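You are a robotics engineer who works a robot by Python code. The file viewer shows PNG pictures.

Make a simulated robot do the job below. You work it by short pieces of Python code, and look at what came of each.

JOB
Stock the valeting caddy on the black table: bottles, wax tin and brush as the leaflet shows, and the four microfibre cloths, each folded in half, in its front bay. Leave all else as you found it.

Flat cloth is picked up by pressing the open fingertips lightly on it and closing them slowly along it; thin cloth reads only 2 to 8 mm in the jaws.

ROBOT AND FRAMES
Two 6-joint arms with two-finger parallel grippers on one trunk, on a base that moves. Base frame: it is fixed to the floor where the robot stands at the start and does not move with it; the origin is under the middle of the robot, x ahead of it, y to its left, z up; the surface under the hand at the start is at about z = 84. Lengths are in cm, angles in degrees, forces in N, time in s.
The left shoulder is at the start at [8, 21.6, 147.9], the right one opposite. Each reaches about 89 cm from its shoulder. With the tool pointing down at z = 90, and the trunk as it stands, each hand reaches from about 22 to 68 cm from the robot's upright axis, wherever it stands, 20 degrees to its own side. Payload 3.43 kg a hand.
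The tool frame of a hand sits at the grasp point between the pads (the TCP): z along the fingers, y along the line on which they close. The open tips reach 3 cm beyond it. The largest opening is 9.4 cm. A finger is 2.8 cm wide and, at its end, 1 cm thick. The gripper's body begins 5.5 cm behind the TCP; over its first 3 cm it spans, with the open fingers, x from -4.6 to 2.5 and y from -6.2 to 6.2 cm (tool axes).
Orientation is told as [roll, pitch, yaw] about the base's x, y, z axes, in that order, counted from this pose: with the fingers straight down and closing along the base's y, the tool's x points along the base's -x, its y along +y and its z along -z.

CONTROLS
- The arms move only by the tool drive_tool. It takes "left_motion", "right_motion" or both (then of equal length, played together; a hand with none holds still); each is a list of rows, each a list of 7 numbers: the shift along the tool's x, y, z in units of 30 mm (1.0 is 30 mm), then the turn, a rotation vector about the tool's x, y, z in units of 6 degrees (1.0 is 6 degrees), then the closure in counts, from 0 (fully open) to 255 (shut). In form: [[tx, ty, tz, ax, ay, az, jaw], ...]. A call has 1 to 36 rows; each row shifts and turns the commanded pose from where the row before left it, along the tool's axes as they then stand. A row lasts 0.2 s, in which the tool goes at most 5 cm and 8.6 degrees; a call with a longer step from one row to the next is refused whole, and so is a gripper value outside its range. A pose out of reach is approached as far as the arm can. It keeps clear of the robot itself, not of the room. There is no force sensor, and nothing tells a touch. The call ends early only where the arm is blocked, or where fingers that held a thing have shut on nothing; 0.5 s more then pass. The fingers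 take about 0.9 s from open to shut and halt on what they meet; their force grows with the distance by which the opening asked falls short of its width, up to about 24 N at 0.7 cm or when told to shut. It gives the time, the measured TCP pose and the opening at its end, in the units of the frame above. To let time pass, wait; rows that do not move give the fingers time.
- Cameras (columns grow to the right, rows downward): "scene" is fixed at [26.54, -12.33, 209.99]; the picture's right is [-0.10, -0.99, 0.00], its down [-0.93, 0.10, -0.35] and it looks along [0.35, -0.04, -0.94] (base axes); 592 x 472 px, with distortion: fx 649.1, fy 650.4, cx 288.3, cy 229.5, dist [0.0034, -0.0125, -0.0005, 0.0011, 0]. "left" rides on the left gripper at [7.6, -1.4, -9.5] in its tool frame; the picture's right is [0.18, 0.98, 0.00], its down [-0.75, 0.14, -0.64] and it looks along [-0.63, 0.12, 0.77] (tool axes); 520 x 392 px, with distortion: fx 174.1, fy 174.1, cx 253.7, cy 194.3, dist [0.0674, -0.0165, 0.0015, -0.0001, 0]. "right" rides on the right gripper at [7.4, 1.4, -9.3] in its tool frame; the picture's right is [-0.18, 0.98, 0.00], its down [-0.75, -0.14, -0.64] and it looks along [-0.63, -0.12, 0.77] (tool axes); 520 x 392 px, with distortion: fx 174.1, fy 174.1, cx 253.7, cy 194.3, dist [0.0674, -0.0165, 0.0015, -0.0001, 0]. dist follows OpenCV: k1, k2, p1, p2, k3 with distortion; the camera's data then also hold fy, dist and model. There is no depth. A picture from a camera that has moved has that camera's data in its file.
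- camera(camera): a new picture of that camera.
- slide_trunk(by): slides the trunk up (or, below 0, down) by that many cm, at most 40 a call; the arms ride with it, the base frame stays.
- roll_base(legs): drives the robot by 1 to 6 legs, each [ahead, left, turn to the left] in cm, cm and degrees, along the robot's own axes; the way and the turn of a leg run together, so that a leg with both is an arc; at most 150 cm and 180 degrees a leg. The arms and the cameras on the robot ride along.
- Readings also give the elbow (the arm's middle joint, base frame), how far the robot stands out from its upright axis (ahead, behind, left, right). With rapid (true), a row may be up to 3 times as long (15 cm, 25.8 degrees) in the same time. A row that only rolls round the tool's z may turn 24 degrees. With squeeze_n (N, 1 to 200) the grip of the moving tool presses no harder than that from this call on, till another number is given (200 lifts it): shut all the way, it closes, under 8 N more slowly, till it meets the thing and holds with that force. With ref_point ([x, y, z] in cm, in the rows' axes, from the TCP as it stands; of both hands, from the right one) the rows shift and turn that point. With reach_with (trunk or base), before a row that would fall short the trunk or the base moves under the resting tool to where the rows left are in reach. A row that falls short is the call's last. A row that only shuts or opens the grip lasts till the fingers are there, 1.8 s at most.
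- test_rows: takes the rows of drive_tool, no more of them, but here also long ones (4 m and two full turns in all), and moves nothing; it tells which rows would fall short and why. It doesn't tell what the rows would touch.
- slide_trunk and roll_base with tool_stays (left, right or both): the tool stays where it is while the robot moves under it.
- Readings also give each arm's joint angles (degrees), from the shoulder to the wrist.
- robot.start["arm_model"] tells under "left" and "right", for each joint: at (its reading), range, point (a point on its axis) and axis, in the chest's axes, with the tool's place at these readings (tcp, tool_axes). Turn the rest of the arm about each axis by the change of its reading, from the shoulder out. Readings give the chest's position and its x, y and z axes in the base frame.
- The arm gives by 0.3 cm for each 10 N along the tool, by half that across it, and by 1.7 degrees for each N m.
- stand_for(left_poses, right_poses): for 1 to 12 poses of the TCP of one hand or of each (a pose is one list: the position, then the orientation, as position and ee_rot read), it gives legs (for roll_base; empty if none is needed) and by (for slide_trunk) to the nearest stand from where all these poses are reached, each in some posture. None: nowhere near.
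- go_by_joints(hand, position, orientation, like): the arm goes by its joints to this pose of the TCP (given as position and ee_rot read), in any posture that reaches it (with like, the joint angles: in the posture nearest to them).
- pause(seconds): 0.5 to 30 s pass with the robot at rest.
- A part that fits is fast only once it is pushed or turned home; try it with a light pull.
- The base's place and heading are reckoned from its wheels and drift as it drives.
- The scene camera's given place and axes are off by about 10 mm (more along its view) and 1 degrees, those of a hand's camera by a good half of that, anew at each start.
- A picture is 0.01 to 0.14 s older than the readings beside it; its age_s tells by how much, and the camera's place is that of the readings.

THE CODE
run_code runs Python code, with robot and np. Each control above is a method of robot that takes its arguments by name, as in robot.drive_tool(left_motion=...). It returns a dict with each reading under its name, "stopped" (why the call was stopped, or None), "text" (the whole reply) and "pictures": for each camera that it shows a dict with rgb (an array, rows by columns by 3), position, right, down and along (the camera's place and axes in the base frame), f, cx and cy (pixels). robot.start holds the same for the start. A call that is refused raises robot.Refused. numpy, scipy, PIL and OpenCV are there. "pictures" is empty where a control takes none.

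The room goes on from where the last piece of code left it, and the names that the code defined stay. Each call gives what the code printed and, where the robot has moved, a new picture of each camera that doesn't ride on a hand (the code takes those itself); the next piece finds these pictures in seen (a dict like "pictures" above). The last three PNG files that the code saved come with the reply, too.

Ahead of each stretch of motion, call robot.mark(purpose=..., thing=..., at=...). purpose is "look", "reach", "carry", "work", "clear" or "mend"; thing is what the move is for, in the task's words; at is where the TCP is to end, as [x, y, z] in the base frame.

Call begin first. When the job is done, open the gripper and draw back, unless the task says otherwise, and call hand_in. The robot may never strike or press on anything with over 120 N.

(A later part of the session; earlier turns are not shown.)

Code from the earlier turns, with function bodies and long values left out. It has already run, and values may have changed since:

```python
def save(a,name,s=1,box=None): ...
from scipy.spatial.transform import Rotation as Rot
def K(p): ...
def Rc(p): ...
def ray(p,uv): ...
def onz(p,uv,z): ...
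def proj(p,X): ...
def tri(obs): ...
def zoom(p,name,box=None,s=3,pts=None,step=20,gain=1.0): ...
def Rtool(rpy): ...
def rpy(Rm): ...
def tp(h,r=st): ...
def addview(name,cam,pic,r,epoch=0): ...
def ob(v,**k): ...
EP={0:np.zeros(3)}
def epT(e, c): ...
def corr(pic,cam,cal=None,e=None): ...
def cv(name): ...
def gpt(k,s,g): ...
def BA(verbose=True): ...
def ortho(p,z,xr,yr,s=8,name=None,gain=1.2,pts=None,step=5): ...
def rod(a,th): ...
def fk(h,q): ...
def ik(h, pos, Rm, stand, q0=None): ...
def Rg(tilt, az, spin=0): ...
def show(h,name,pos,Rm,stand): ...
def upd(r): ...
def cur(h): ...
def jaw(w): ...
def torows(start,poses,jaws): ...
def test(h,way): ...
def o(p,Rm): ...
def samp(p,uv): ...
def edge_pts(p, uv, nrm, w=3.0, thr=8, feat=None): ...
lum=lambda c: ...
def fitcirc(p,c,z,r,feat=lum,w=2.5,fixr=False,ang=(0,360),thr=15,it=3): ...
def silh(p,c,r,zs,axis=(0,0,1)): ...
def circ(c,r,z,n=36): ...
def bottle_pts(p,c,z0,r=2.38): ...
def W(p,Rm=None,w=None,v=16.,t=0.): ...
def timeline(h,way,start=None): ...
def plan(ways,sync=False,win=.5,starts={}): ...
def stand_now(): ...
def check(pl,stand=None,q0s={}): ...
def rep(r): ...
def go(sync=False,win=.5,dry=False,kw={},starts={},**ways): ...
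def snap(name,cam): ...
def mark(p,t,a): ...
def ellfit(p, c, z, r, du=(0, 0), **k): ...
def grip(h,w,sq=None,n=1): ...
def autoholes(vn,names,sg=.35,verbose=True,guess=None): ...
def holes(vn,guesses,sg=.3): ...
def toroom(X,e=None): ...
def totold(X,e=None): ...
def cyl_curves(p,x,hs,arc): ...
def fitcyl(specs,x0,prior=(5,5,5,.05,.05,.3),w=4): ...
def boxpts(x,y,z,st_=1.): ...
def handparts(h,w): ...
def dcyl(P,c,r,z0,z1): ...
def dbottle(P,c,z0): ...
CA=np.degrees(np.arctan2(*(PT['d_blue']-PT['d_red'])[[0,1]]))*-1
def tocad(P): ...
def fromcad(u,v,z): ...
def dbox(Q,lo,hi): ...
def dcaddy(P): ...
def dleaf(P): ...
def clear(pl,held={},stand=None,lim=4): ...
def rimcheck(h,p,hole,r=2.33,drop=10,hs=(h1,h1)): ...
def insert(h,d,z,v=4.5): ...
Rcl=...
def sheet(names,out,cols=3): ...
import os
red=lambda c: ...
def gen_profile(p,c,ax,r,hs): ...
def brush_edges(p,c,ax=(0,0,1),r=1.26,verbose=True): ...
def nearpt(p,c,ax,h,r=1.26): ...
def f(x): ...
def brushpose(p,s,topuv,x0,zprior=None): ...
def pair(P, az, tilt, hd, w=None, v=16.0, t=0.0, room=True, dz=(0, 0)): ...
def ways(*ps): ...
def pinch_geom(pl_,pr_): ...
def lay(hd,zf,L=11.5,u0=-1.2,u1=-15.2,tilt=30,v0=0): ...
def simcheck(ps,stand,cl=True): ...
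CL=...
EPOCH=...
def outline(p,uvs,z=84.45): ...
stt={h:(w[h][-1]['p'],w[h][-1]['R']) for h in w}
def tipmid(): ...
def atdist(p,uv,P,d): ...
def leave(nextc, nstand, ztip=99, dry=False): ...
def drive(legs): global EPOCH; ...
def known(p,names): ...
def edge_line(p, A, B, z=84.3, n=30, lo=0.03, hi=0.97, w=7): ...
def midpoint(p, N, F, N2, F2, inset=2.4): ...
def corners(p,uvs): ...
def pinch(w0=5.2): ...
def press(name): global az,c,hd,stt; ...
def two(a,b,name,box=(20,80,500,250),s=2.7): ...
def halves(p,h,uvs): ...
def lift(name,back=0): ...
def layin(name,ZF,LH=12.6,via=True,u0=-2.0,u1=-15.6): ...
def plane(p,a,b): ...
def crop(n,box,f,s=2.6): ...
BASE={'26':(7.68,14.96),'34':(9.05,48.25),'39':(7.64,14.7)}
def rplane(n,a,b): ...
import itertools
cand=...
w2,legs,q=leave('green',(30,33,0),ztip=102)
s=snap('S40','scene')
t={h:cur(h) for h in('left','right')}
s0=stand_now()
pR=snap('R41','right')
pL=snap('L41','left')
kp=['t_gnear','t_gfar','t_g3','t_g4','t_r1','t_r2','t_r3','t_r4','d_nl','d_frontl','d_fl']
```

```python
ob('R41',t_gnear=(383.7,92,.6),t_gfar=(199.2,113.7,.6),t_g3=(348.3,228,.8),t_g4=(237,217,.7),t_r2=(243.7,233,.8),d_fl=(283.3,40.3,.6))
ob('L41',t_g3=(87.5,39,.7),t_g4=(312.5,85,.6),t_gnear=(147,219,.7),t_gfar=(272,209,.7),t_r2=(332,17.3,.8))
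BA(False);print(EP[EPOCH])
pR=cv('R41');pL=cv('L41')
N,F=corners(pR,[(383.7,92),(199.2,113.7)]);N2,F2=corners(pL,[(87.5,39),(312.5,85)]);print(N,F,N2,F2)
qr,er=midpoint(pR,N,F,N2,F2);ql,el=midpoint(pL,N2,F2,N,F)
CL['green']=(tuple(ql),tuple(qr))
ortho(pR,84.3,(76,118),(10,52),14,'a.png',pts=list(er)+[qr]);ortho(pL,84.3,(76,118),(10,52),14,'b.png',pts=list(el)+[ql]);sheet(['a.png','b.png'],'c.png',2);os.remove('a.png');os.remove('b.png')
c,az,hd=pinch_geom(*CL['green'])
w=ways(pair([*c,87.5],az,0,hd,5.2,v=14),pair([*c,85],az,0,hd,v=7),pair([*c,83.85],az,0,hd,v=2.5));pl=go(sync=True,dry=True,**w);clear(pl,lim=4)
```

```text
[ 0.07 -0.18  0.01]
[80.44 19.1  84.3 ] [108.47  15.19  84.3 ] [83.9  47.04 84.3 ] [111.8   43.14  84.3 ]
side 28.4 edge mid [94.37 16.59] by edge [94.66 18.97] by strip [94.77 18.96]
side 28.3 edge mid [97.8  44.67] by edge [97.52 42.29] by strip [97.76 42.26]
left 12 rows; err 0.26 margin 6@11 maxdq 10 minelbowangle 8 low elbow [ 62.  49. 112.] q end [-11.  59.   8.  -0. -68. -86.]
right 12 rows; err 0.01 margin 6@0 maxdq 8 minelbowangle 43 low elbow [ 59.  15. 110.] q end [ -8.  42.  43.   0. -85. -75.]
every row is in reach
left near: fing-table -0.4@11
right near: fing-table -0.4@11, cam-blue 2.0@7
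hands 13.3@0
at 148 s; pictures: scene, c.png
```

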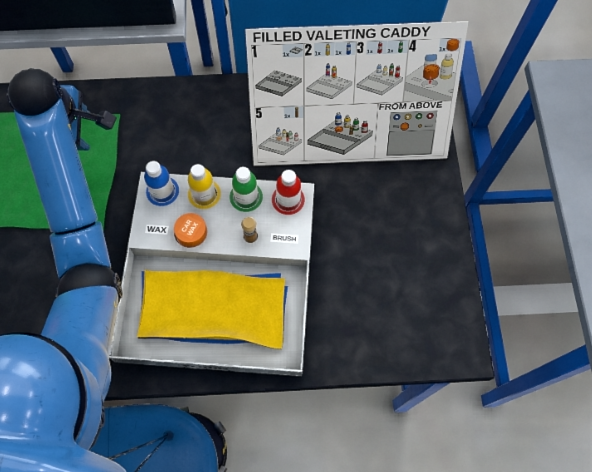

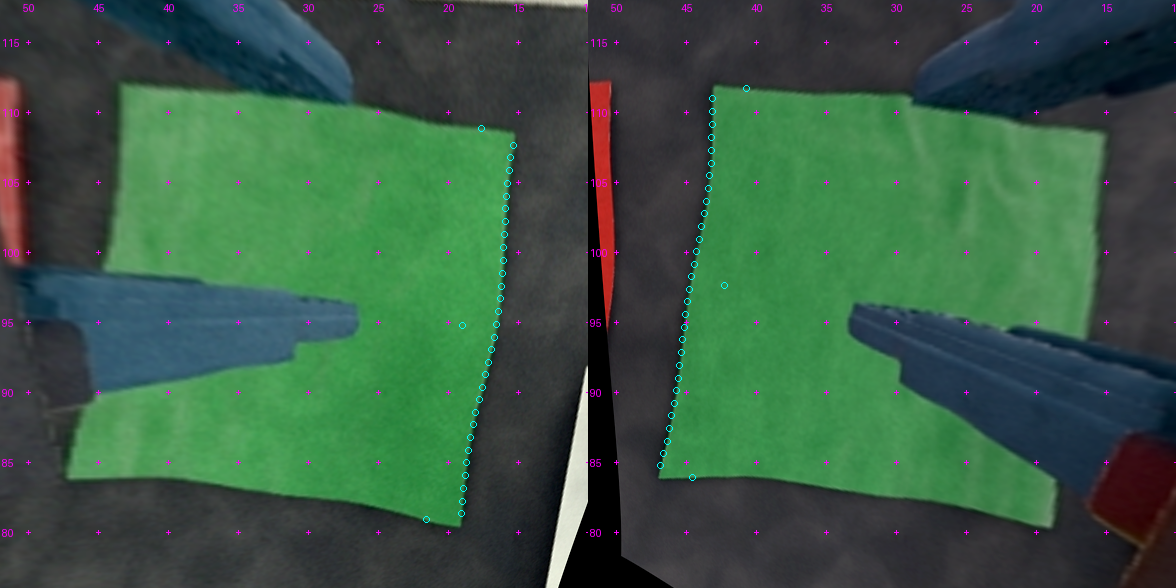

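```python
s0=stand_now();sg_=(s0[0],s0[1],s0[2],133.5)
simcheck([pair([*c,97.5],az,16,hd,5),pair([*c,87.5],az,0,hd,5),pair([*c,83.85],az,0,hd,5),pair([*c,88],az,3,hd,0),pair([*c,93],az,13,hd,0),pair([c[0]-5,c[1],104],az,34,hd)],sg_)
for st_ in((5,15,0,133.5),(5,12,0,133.5)):
    ZF=85.9;LH=12.6
    simcheck([pair([66,st_[1]-2.5,104],az,34,hd,0),pair(fromcad(-4.6,1.5,104),CA,32,hd),pair(fromcad(-3.6,0,ZF+LH+3.0),CA,30,hd),pair(fromcad(-2,0,ZF+LH+.5),CA,28,hd),pair(fromcad(-9.3,0,ZF+8),CA,28,hd),pair(fromcad(-15.6,0,ZF+1.2),CA,28,hd),pair(fromcad(-19.8,0,ZF+11),CA,30,hd),pair([73,st_[1]+5,100],0,22,hd)],st_,False)
```

```text
left 14 rows; err 0.01 margin 11@13 maxdq 12 minelbowangle 46 low elbow [ 56.  50. 103.] q end [ -13.   26.  111.   -4. -104.  -85.]
right 14 rows; err 0.01 margin 7@0 maxdq 10 minelbowangle 60 low elbow [ 54.  16. 102.] q end [ -14.   23.  117.  -12. -107.  -77.]
left near: fing-table 2.0@4
right near: cam-blue 1.9@5, fing-table 2.0@4
hands 14.3@3
left 28 rows; err 0.00 margin 8@22 maxdq 6 minelbowangle 86 low elbow [22. 30. 99.] q end [  -5.   35.   92.   -2. -105.  -86.]
right 28 rows; err 0.01 margin 5@20 maxdq 7 minelbowangle 87 low elbow [13. -7. 97.] q end [ -16.   37.   87.   -6. -103.  -76.]
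left 27 rows; err 0.00 margin 8@20 maxdq 6 minelbowangle 90 low elbow [21. 28. 98.] q end [  -5.   35.   92.   -2. -105.  -86.]
right 27 rows; err 0.01 margin 5@19 maxdq 7 minelbowangle 87 low elbow [ 13. -10.  97.] q end [ -16.   37.   87.   -6. -103.  -76.]
at 148 s; pictures: none, as the robot has not moved
```

```python
mark('reach','green cloth',[*CL['green'][1],87.2])
r=upd(robot.slide_trunk(by=-4.5));rep(r)
r=press('green')
pR0=snap('R42','right');pL0=snap('L42','left')
if all(.15<r[h+'_position'][2]-86.85<.6 for h in('left','right')):
    mark('work','green cloth',cur('right')[0]);r=pinch()
pR=snap('R43','right');pL=snap('L43','left')
two(pR0,pR,'a.png');two(pL0,pL,'b.png',(0,70,480,240))
```

```text
t 149.3 stopped None base [28.9, 33.56, -0.6] chest [28.88, 33.14, 133.49]
  left [95.89, 40.75, 100.55] [15.9, 0.3, -97.7] grip 5.04
  right [92.78, 18.46, 100.56] [-16.2, 0.1, 82.7] grip 5.04
[96.18 30.62] -7.142808459950955 11.744632224177266
left near: fing-table -0.4@10
right near: fing-table -0.4@10, cam-blue 2.0@6
hands 13.3@0
left 10 rows; err 0.00 margin 11@0 maxdq 10 minelbowangle 36 low elbow [ 62.  49. 108.] q end [-11.  50.  36.  -0. -86. -86.]
right 10 rows; err 0.01 margin 6@0 maxdq 9 minelbowangle 53 low elbow [ 59.  15. 105.] q end [ -8.  41.  53.   0. -94. -75.]
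t 151.4 stopped None base [28.89, 33.56, -0.6] chest [28.71, 33.13, 133.52]
  left [97.54, 42.42, 87.16] [0.1, 0.0, -97.2] grip 5.04
  right [94.63, 19.08, 87.19] [-0.3, 0.2, 82.6] grip 5.06
commanded [array([97.57, 42.45, 86.85]), array([94.64, 19.14, 86.85])]
t 156.2 stopped None base [28.9, 33.56, -0.6] chest [28.71, 33.14, 133.5]
  left [97.57, 42.36, 87.15] [0.0, 0.2, -97.0] grip 0.24
  right [94.62, 19.13, 87.19] [-0.1, 0.0, 83.0] grip 0.24
at 156 s; pictures: scene, a.png, b.png
```

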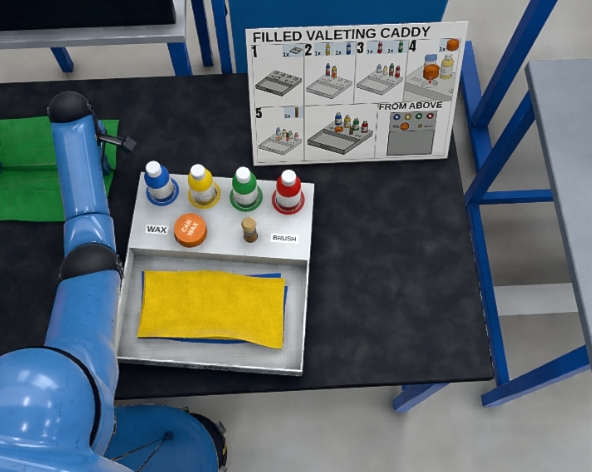

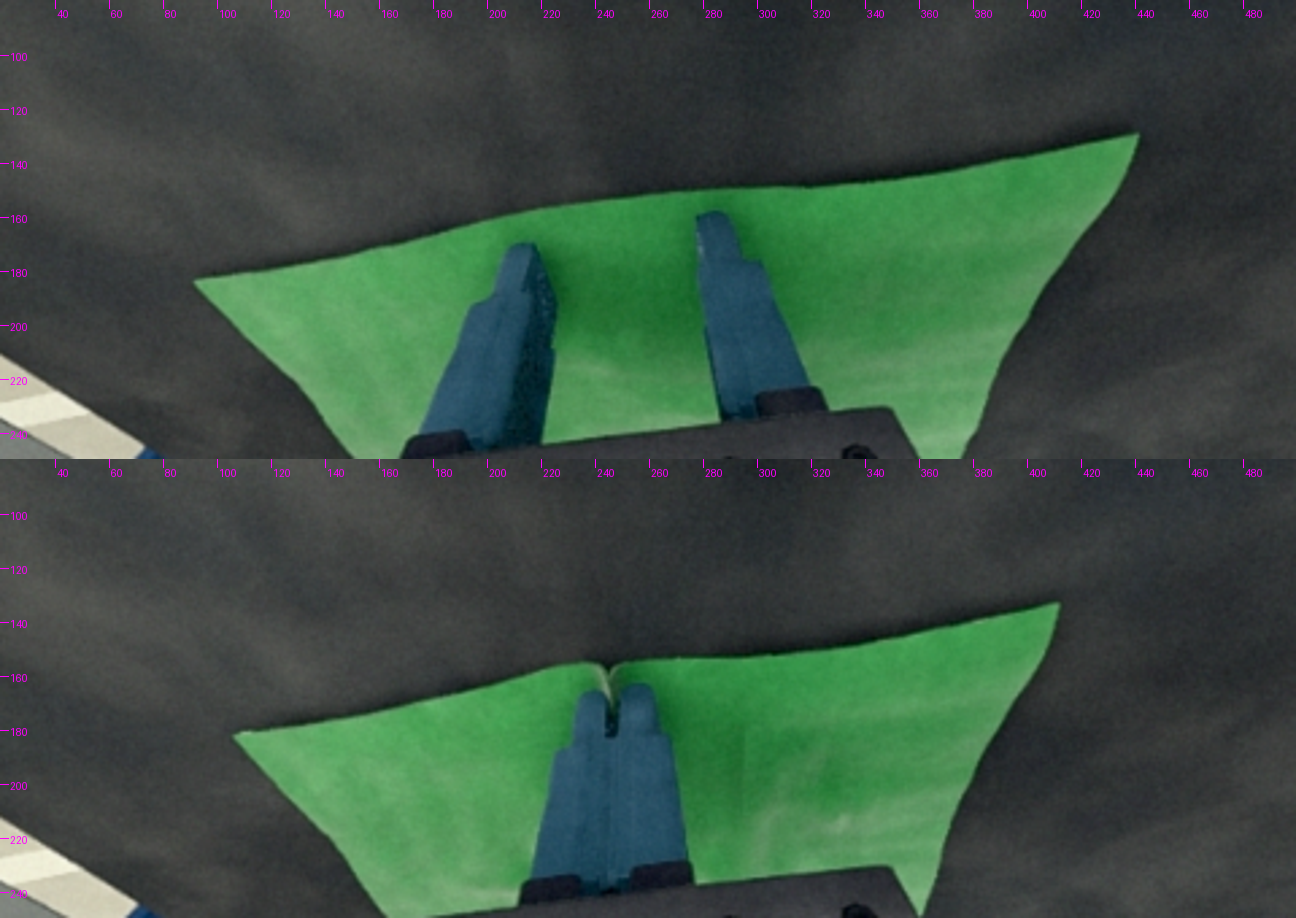

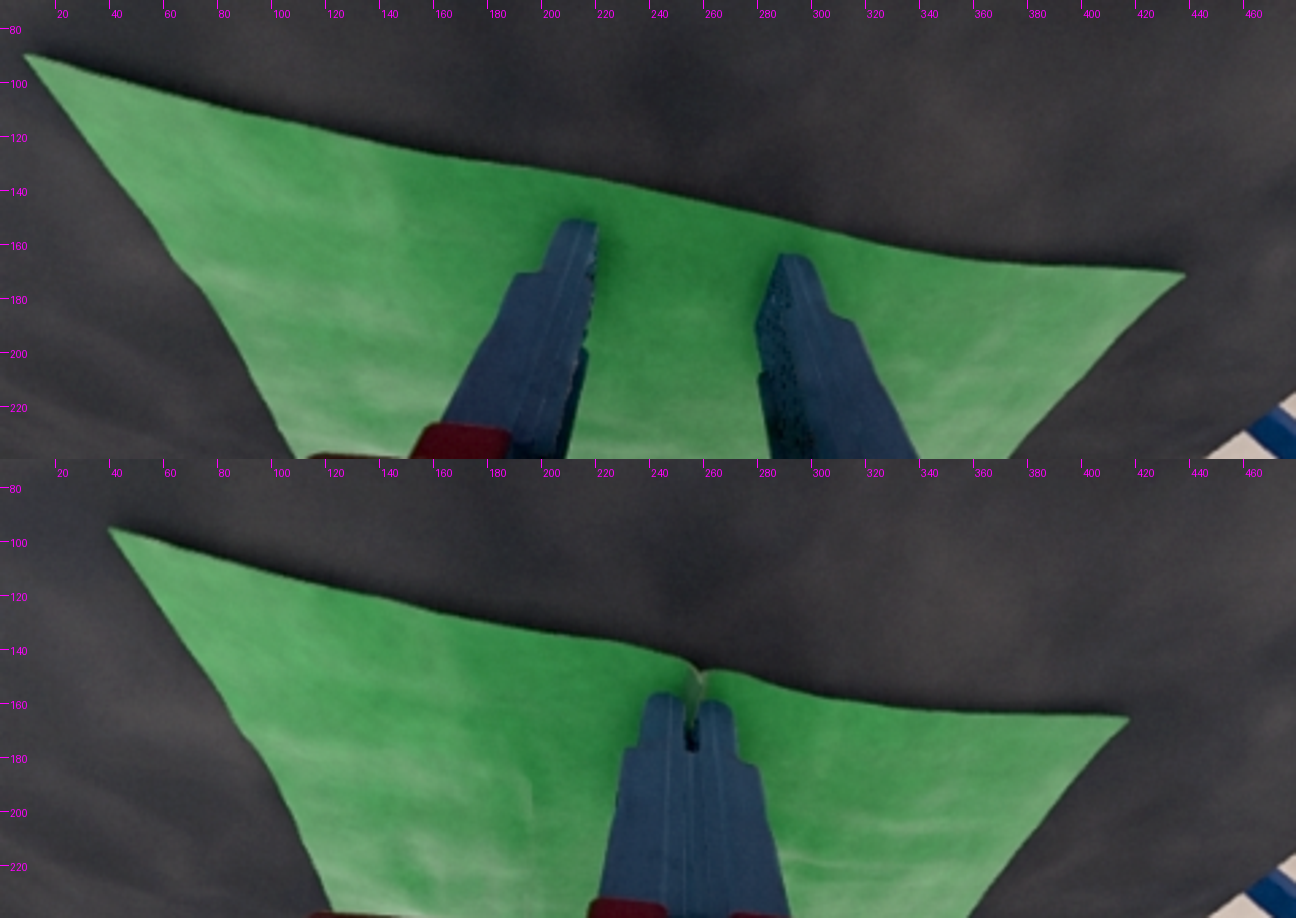

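```python
def lift(name,back=0,tilt=34):
    u=np.array([np.cos(np.radians(az)),np.sin(np.radians(az))])
    w=ways(pair([*c,88],az,3,hd,v=7),pair([*c,93],az,14,hd,v=10),pair([*(c-back*u),104.2],az,tilt,hd,v=12))
    pl=plan(w,True,starts=stt);clear(pl,lim=2.5)
    mark('work',name+' cloth',w['right'][-1]['p']);return go(sync=True,starts=stt,**w)
r=lift('green',5)
pR=snap('R44','right');pL=snap('L44','left');two(pR,pL,'a.png',(100,50,400,250),3)
if not r['stopped'] and min(r['left_grip_width'],r['right_grip_width'])>.1:
    mark('carry','green cloth',pair(fromcad(-15.6,0,87),CA,28,hd)['right']['p'])
    r=drive([[-24,-17.5,0]])
    pR=snap('R45','right');pL=snap('L45','left');s=snap('S45','scene')
    kp=['t_r1','t_r2','t_r3','t_r4','d_nl','d_frontl','d_fl','d_nr','d_frontr','d_fr']
    for p,n in((pR,'b.png'),(pL,'c.png')):
        k=known(p,kp);print(k);zoom(p,n,(0,0,520,260),2.6,pts=list(k.values()),gain=1.3)
```

```text
left near: fing-table -0.1@0
right near: fing-table -0.1@0, cam-blue 1.9@2
hands 14.3@1
left 14 rows; err 0.01 margin 11@12 maxdq 9 minelbowangle 37 low elbow [ 56.  50. 103.] q end [ -12.   27.  111.   -3. -104.  -86.]
right 14 rows; err 0.01 margin 8@12 maxdq 7 minelbowangle 53 low elbow [ 54.  16. 102.] q end [ -15.   24.  116.  -12. -107.  -76.]
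t 159.6 stopped None base [28.9, 33.56, -0.6] chest [28.91, 33.13, 133.49]
  left [90.93, 43.27, 106.61] [34.0, 0.0, -97.1] grip 0.24
  right [87.99, 19.94, 106.6] [-34.0, -0.1, 82.9] grip 0.24
t 163.2 stopped None base [4.43, 16.03, -0.8] chest [4.65, 15.86, 133.5]
  left [66.77, 26.08, 106.72] [34.0, 0.0, -97.1] grip 0.24
  right [63.82, 2.73, 106.64] [-34.1, -0.2, 82.9] grip 0.24
{'t_r1': array([279.71, 251.64]), 't_r2': array([225.76, 230.02]), 'd_nl': array([272.28, 173.81]), 'd_frontl': array([408.8 , 210.38]), 'd_fl': array([213.34, 159.72])}
{'d_nl': array([229.72, 175.38]), 'd_frontl': array([ 70.42, 197.91]), 'd_fl': array([289.01, 164.46]), 'd_fr': array([255.45, 248.56])}
at 164 s; pictures: scene, a.png, b.png, c.png
```

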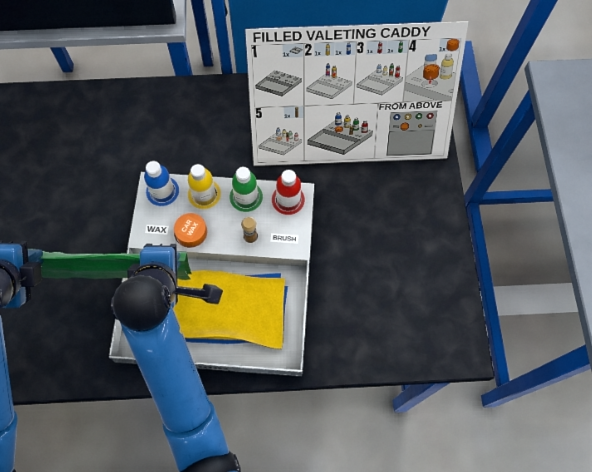

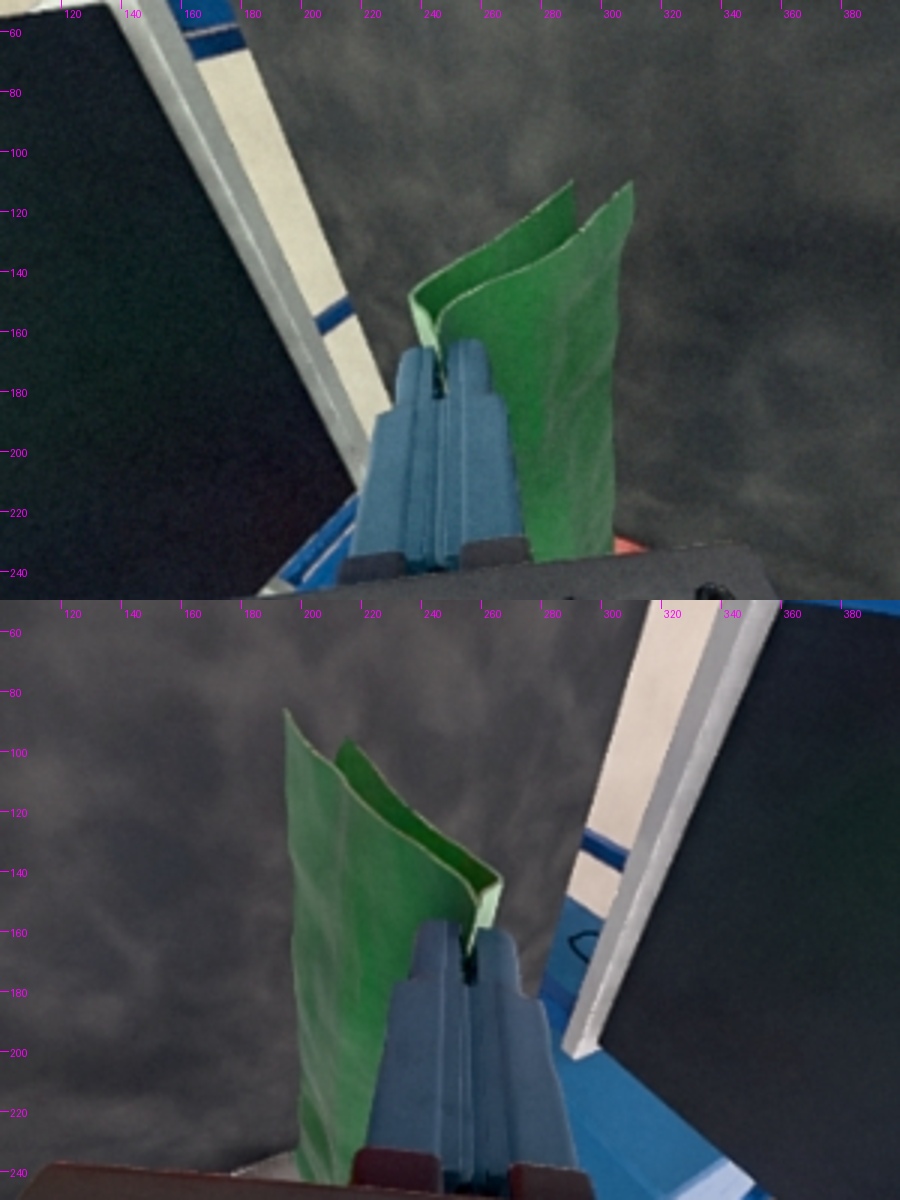

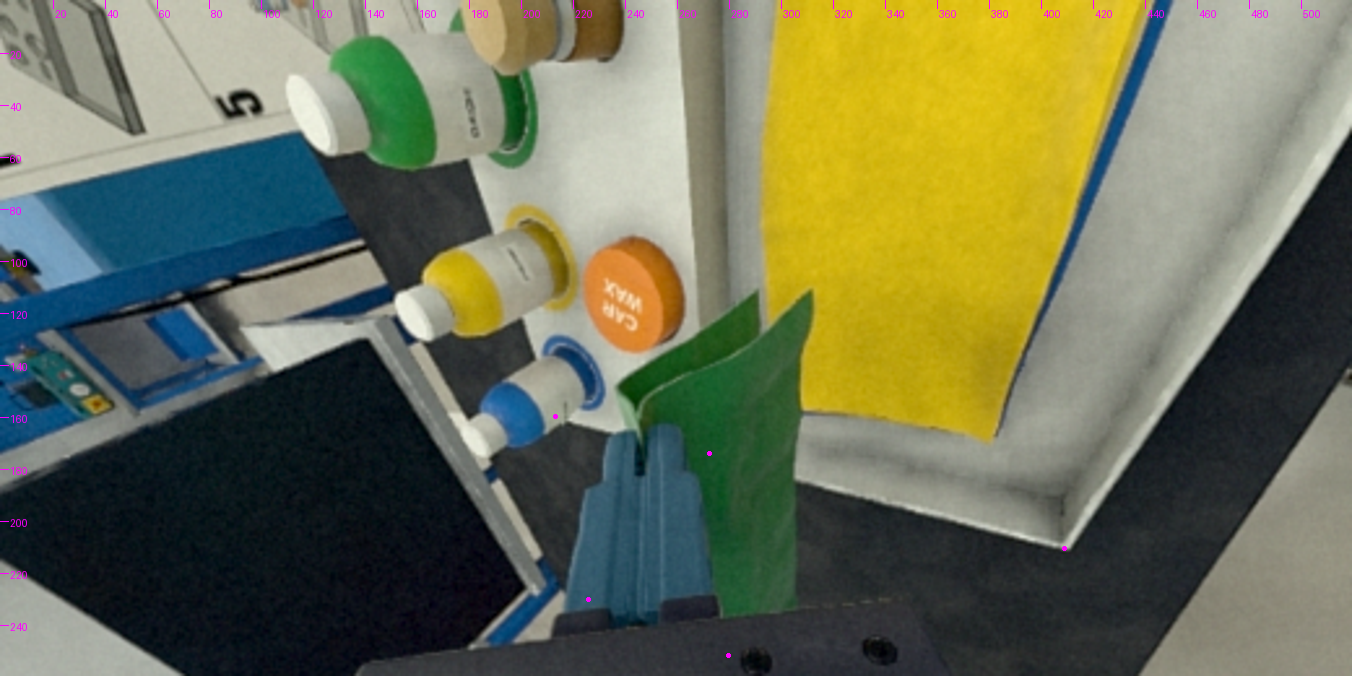

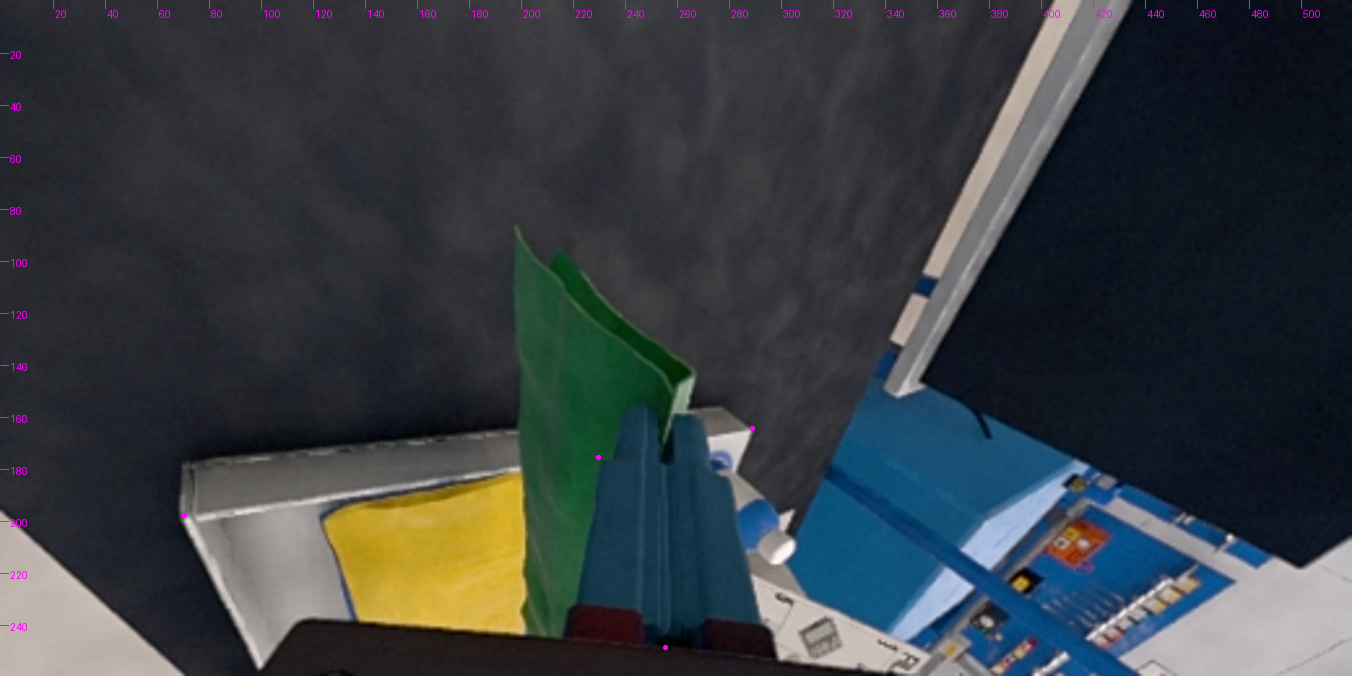

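```python
X,e=tri([(pR,(381,168.5)),(pL,(124.5,198.5)),(cv('S40'),(137,336))]);print(tocad(X),e)
ZF=float(np.clip(X[2]+.2,85.7,86.6));print(ZF)
def layin(name,ZF,LH=12.6,u0=-2.0,u1=-15.7,via=None):
    ps=(via or [])+[pair(fromcad(-4.6,1.5,104.2),CA,32,hd,v=16),pair(fromcad(-3.6,0,ZF+LH+2.8),CA,30,hd,v=8),pair(fromcad(u0,0,ZF+LH+.4),CA,29,hd,v=5),
        pair(fromcad(u0-2.2,0,ZF+LH-.7),CA,29,hd,v=5),pair(fromcad(-9.3,0,ZF+LH-4.6),CA,29,hd,v=7),pair(fromcad(u1,0,ZF+1.2),CA,28,hd,v=7)]
    w=ways(*ps);pl=plan(w,True);clear(pl,lim=2.5)
    mark('carry',name+' cloth',w['right'][-1]['p']);return go(sync=True,**w)
r=layin('green',ZF)
pR=snap('R46','right');pL=snap('L46','left');s=snap('S46','scene')
zoom(pR,'a.png',(60,60,380,260),3,gain=1.1);zoom(pL,'b.png',(120,50,440,250),3,gain=1.1);zoom(s,'c.png',(90,220,330,390),5)
```

```text
[[-16.91  13.95  85.95]] [array([-0.9,  0.2]), array([-0.1,  0.1]), array([0.1, 0.5])]
86.1463892689693
left near: fing-caddy 2.0@26
right near: fing-caddy 2.0@26
hands 14.3@17
left 27 rows; err 0.01 margin 11@0 maxdq 4 minelbowangle 83 low elbow [22. 30. 99.] q end [-35.  13. 100. -12. -87. -67.]
right 27 rows; err 0.01 margin 6@4 maxdq 4 minelbowangle 109 low elbow [13. -6. 97.] q end [  9.  -4. 121.  -1. -89. -89.]
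t 170.3 stopped None base [4.44, 16.03, -0.8] chest [4.77, 15.93, 133.49]
  left [56.78, 10.4, 89.98] [28.0, -0.1, -100.8] grip 0.24
  right [52.4, -12.69, 90.03] [-27.9, 0.1, 79.5] grip 0.24
at 170 s; pictures: scene, a.png, b.png, c.png
```

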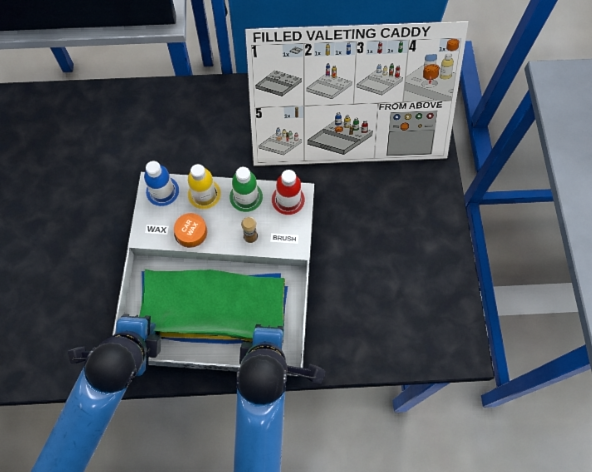

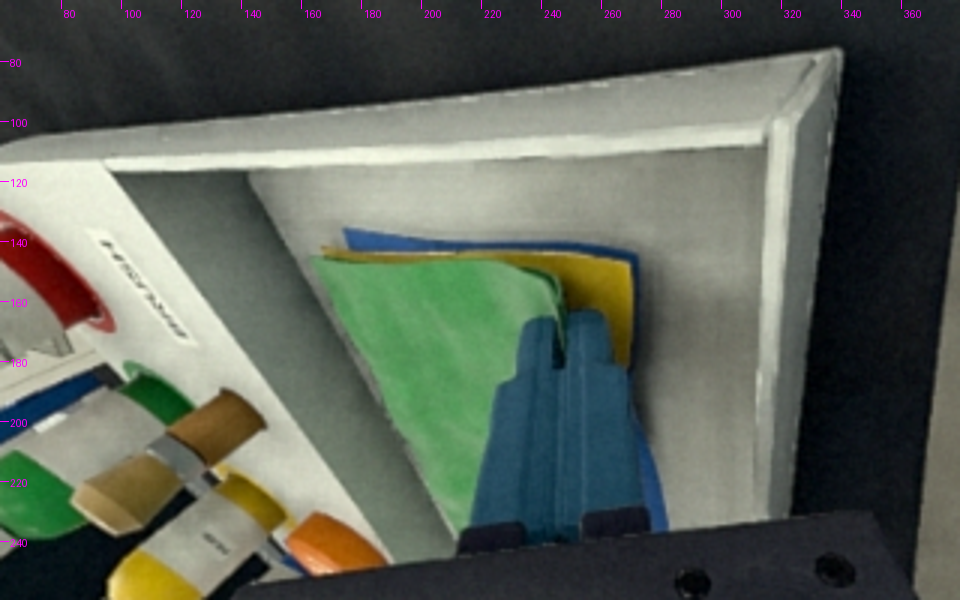

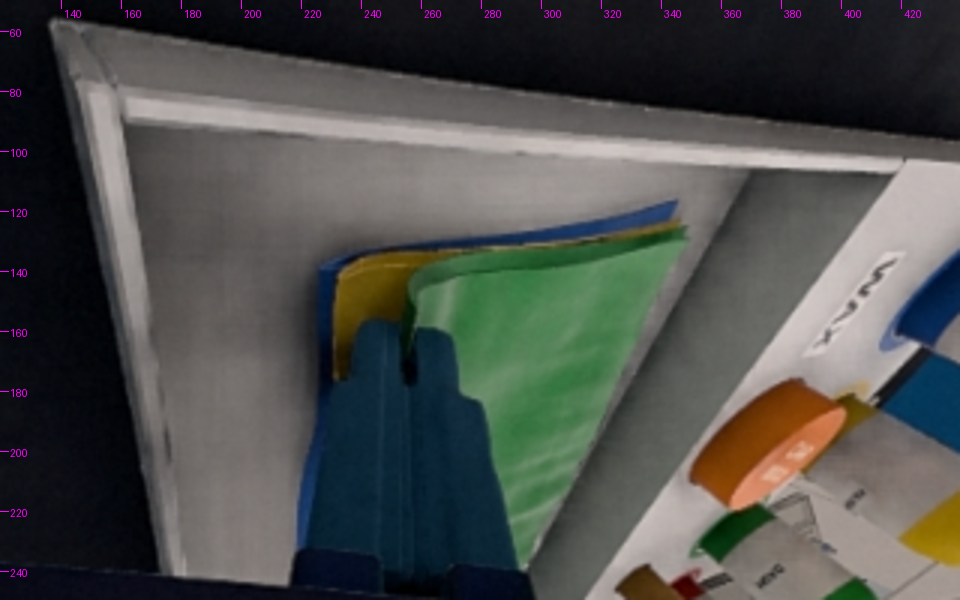

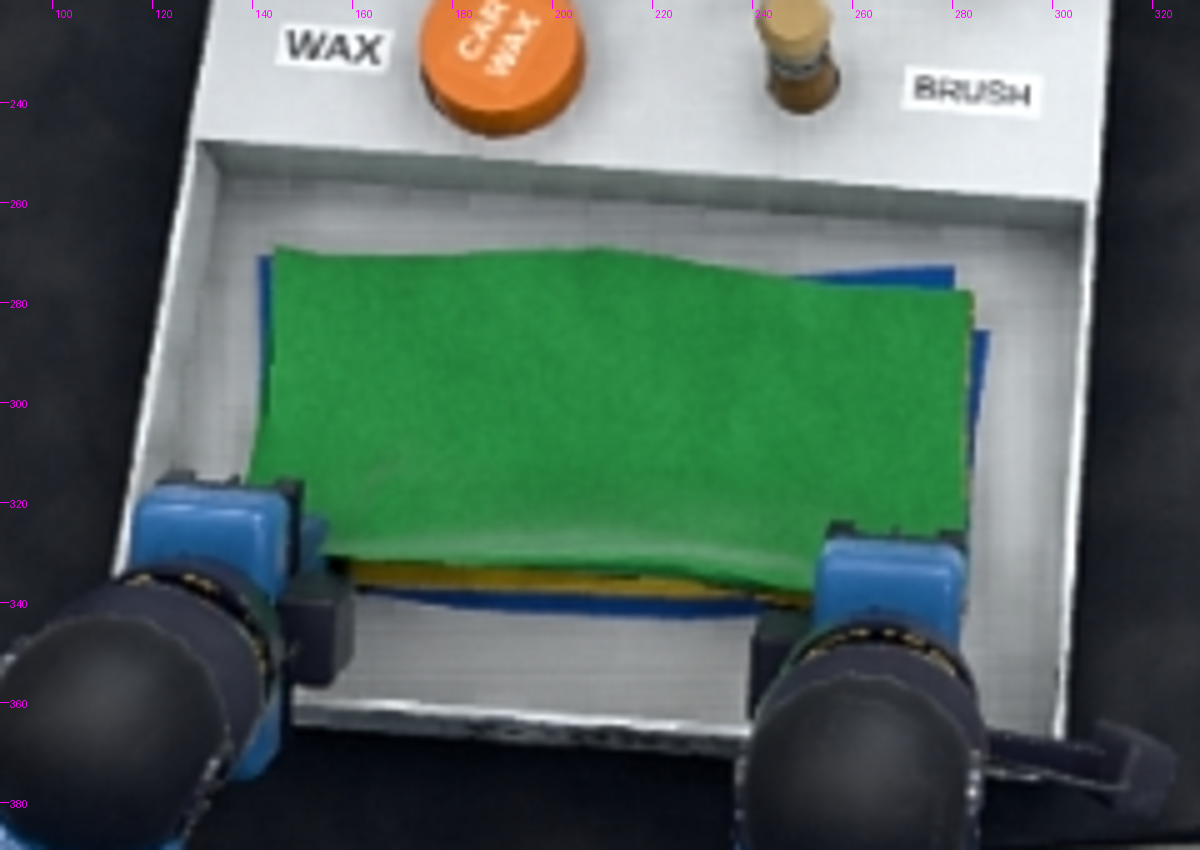

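```python
def leave(nextc,nstand,ztip=97,tilt=18):
    T=tipmid();P=(T['left']+T['right'])/2;hd0=np.linalg.norm(T['left']-T['right'])/2;tz=Rcl('left',CA,28)[:,2]
    c2,az2,hd2=pinch_geom(*CL[nextc]);s0=np.array(stand_now());s0[:2]=toroom([s0[0],s0[1],0])[:2];dh=nstand[2]-s0[2]
    Rz=Rot.from_euler('z',-dh,degrees=True).as_matrix()[:2,:2];q=s0[:2]+Rz@(c2-np.array(nstand[:2]))
    ps=[pair(P-4*tz,CA,29,hd0,2.0,v=7),pair(P-7*tz+[0,0,1.5],CA,31,hd0,3.2,v=14),pair([*q,ztip],az2-dh,tilt,hd2,5.2,v=22)]
    w=ways(*ps);pl=plan(w,True);check(pl);clear(pl,lim=3)
    d=np.array(nstand[:2])-s0[:2];d=Rot.from_euler('z',-s0[2]-dh/2,degrees=True).as_matrix()[:2,:2]@d
    return w,[[float(d[0]),float(d[1]),float(dh)]],q
CL['red']=((98.7,76.6),(98.3,52.9))
mark('clear','green cloth',cur('right')[0]-9*cur('right')[1][:,2])
r=grip(['left','right'],2.0)
s0=stand_now()
w2,legs,q=leave('red',(31,59,s0[2]),ztip=98);print(legs,q)
r=go(sync=True,**w2)
s=snap('S47','scene');zoom(s,'c.png',(90,220,330,390),5)
t={h:cur(h) for h in('left','right')};s0=stand_now()
for k in(.15,.3,.5,1):
    d=np.array([legs[0][0],legs[0][1],0])*k;clear({h:([(t[h][0]+d,t[h][1])],[5.2]) for h in t},stand=(s0[0]+d[0],s0[1]+d[1],s0[2],s0[3]),lim=6)
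c2,az2,hd2=pinch_geom(*CL['red'])
simcheck([pair([*c2,98],az2,18,hd2,5),pair([*c2,87.5],az2,0,hd2,5),pair([*c2,83.85],az2,0,hd2,5),pair([*c2,88],az2,3,hd2,0),pair([*c2,93],az2,14,hd2,0),pair([c2[0]-5,c2[1],104.2],az2,34,hd2)],(30,58.5,-1,133.5),False)
```

```text
t 171.7 stopped None base [4.44, 16.03, -0.8] chest [4.79, 15.93, 133.49]
  left [56.73, 10.4, 89.93] [28.0, -0.1, -100.8] grip 2.04
  right [52.43, -12.7, 90.0] [-27.9, 0.1, 79.5] grip 2.04
left 15 rows; err 0.00 margin 9@11 maxdq 6 minelbowangle 89 low elbow [22. 31. 99.] q end [  -3.   35.   89.   -1. -106.  -87.]
right 15 rows; err 0.01 margin 7@9 maxdq 9 minelbowangle 82 low elbow [13. -6. 97.] q end [ -17.   38.   82.   -6. -103.  -74.]
left near: fing-caddy 1.3@1, fing-table 2.4@0
right near: fing-caddy 1.3@2, fing-table 2.4@0
hands 14.3@6
[[25.516937539329412, 43.62796515584871, 0.0]] [72.36 21.49]
left 15 rows; err 0.00 margin 9@11 maxdq 6 minelbowangle 89 low elbow [22. 31. 99.] q end [  -3.   35.   89.   -1. -106.  -87.]
right 15 rows; err 0.01 margin 7@9 maxdq 9 minelbowangle 82 low elbow [13. -6. 97.] q end [ -17.   38.   82.   -6. -103.  -74.]
t 175.2 stopped None base [4.44, 16.03, -0.8] chest [4.78, 15.94, 133.5]
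  left [71.5, 33.54, 100.9] [18.1, 0.2, -90.7] grip 5.06
  right [71.17, 9.8, 100.89] [-18.4, 0.1, 88.7] grip 5.04
left near: 
right near: 
hands 14.5@0
left near: 
right near: 
hands 14.5@0
left near: 
right near: 
hands 14.5@0
left near: 
right near: 
hands 14.5@0
left 14 rows; err 0.01 margin 10@13 maxdq 12 minelbowangle 52 low elbow [ 57.  79. 102.] q end [  -3.   25.  114.   -2. -105.  -88.]
right 14 rows; err 0.01 margin -115@8 maxdq 14 minelbowangle 38 low elbow [ 57.  44. 104.] q end [ -22.   29.  107.  -13. -103.  286.]
at 175 s; pictures: scene, c.png
```

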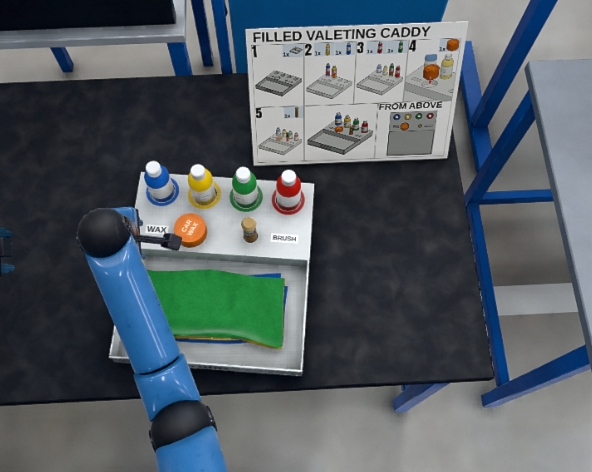

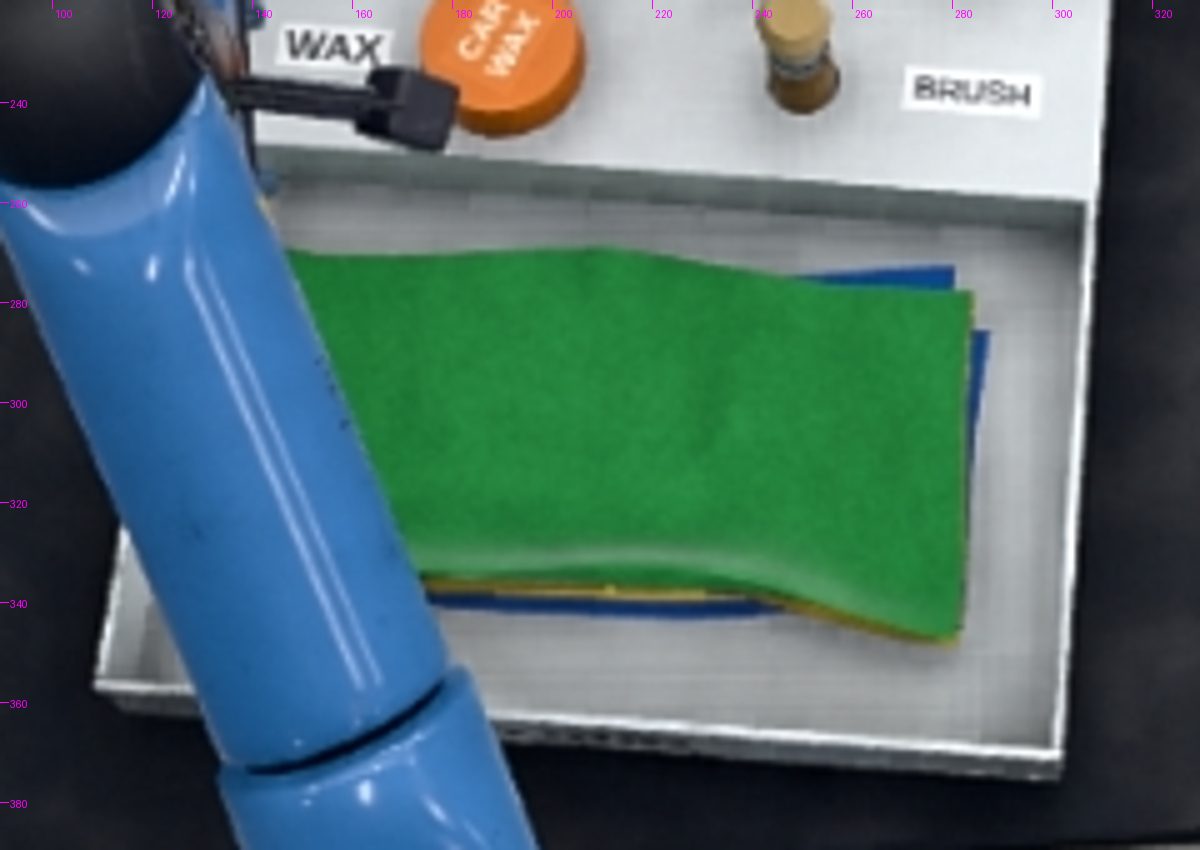

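```python
pR=snap('R47','right');pL=snap('L47','left')
zoom(pR,'a.png',(220,0,520,220),4,gain=1.1);zoom(pL,'b.png',(40,130,280,260),5,gain=1.3)
```

```text
at 175 s; pictures: a.png, b.png
```

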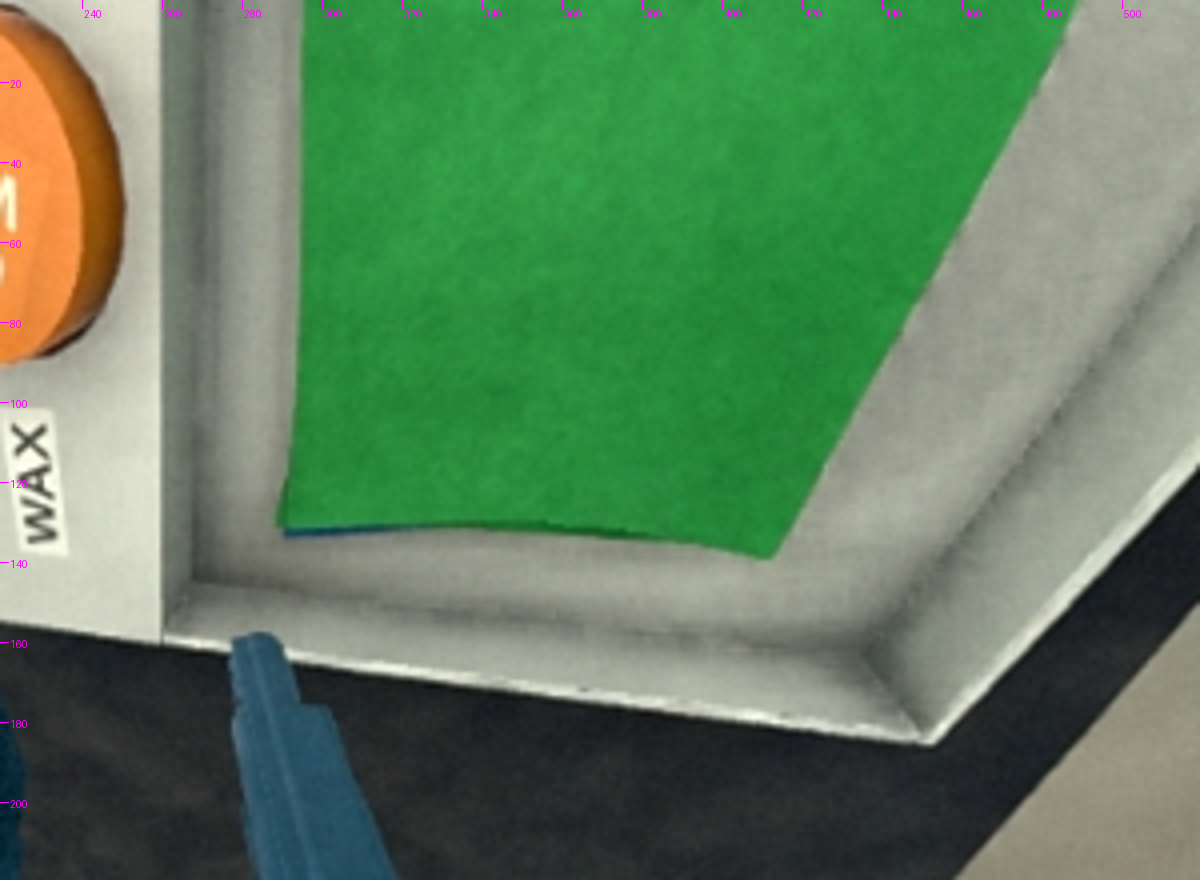

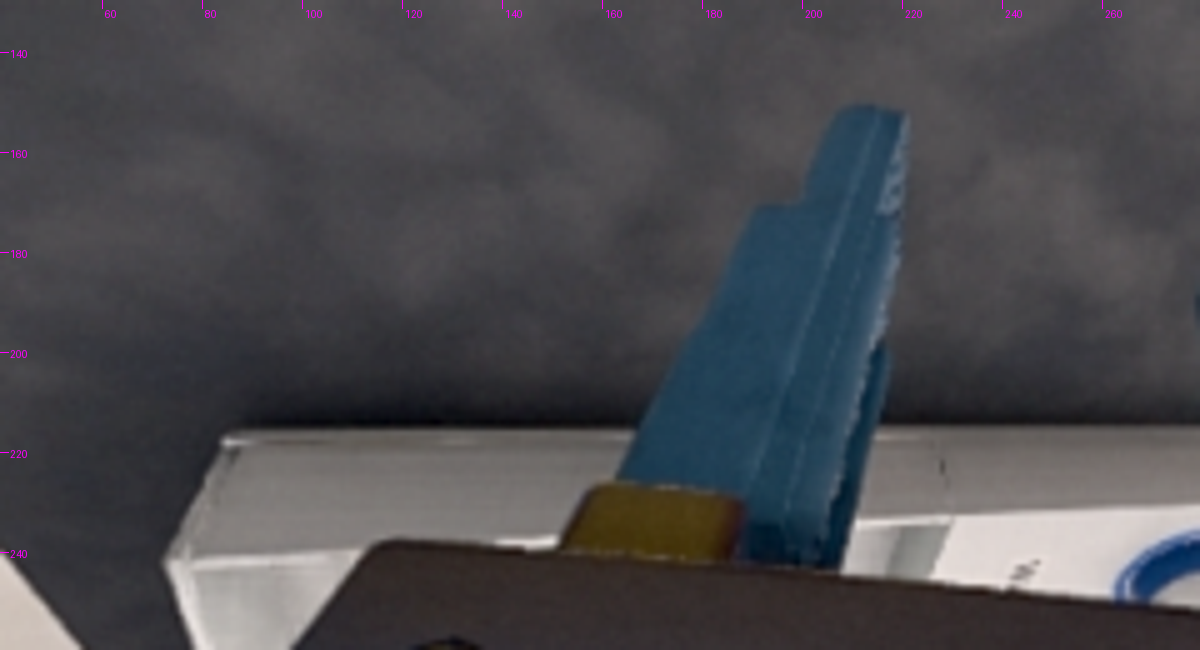

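```python
s=cv('S47');n_,d_=plane(pR,(425,116),(488,0))
for uv in((180,333),(200,332.5),(220,332)):
    o_,dd=ray(s,uv);print(tocad(o_+dd*(d_-n_@o_)/(n_@dd)))
mark('reach','red cloth',[*CL['red'][1],87.2])
r=drive([[25.8,43.4,0]])
pR=snap('R48','right');pL=snap('L48','left');s=snap('S48','scene')
kp=['t_r1','t_r2','t_r3','t_r4','d_nl','d_frontl','d_fl']
for p,n in((pR,'a.png'),(pL,'b.png')):
    k=known(p,kp);print(k);zoom(p,n,(0,0,520,260),2.6,pts=list(k.values()),gain=1.3)
zoom(s,'c.png',(90,220,330,390),5)
```

```text
[[-16.     5.51  87.71]]
[[-15.68   1.7   87.98]]
[[-15.36  -2.1   88.24]]
t 178.9 stopped None base [31.27, 59.9, -0.7] chest [31.62, 60.13, 133.49]
  left [98.29, 77.73, 100.83] [18.1, 0.1, -90.7] grip 5.06
  right [98.01, 54.02, 100.85] [-17.8, 0.1, 88.7] grip 5.04
{'t_r1': array([425.13,  78.24]), 't_r2': array([194.17, 107.56]), 't_r3': array([235.85, 223.57]), 't_r4': array([365.84, 241.5 ])}
{'t_r1': array([133.96, 247.37]), 't_r2': array([265.65, 228.33]), 't_r3': array([309.55, 115.65]), 't_r4': array([54.67, 74.96])}
at 179 s; pictures: scene, a.png, b.png, c.png
```

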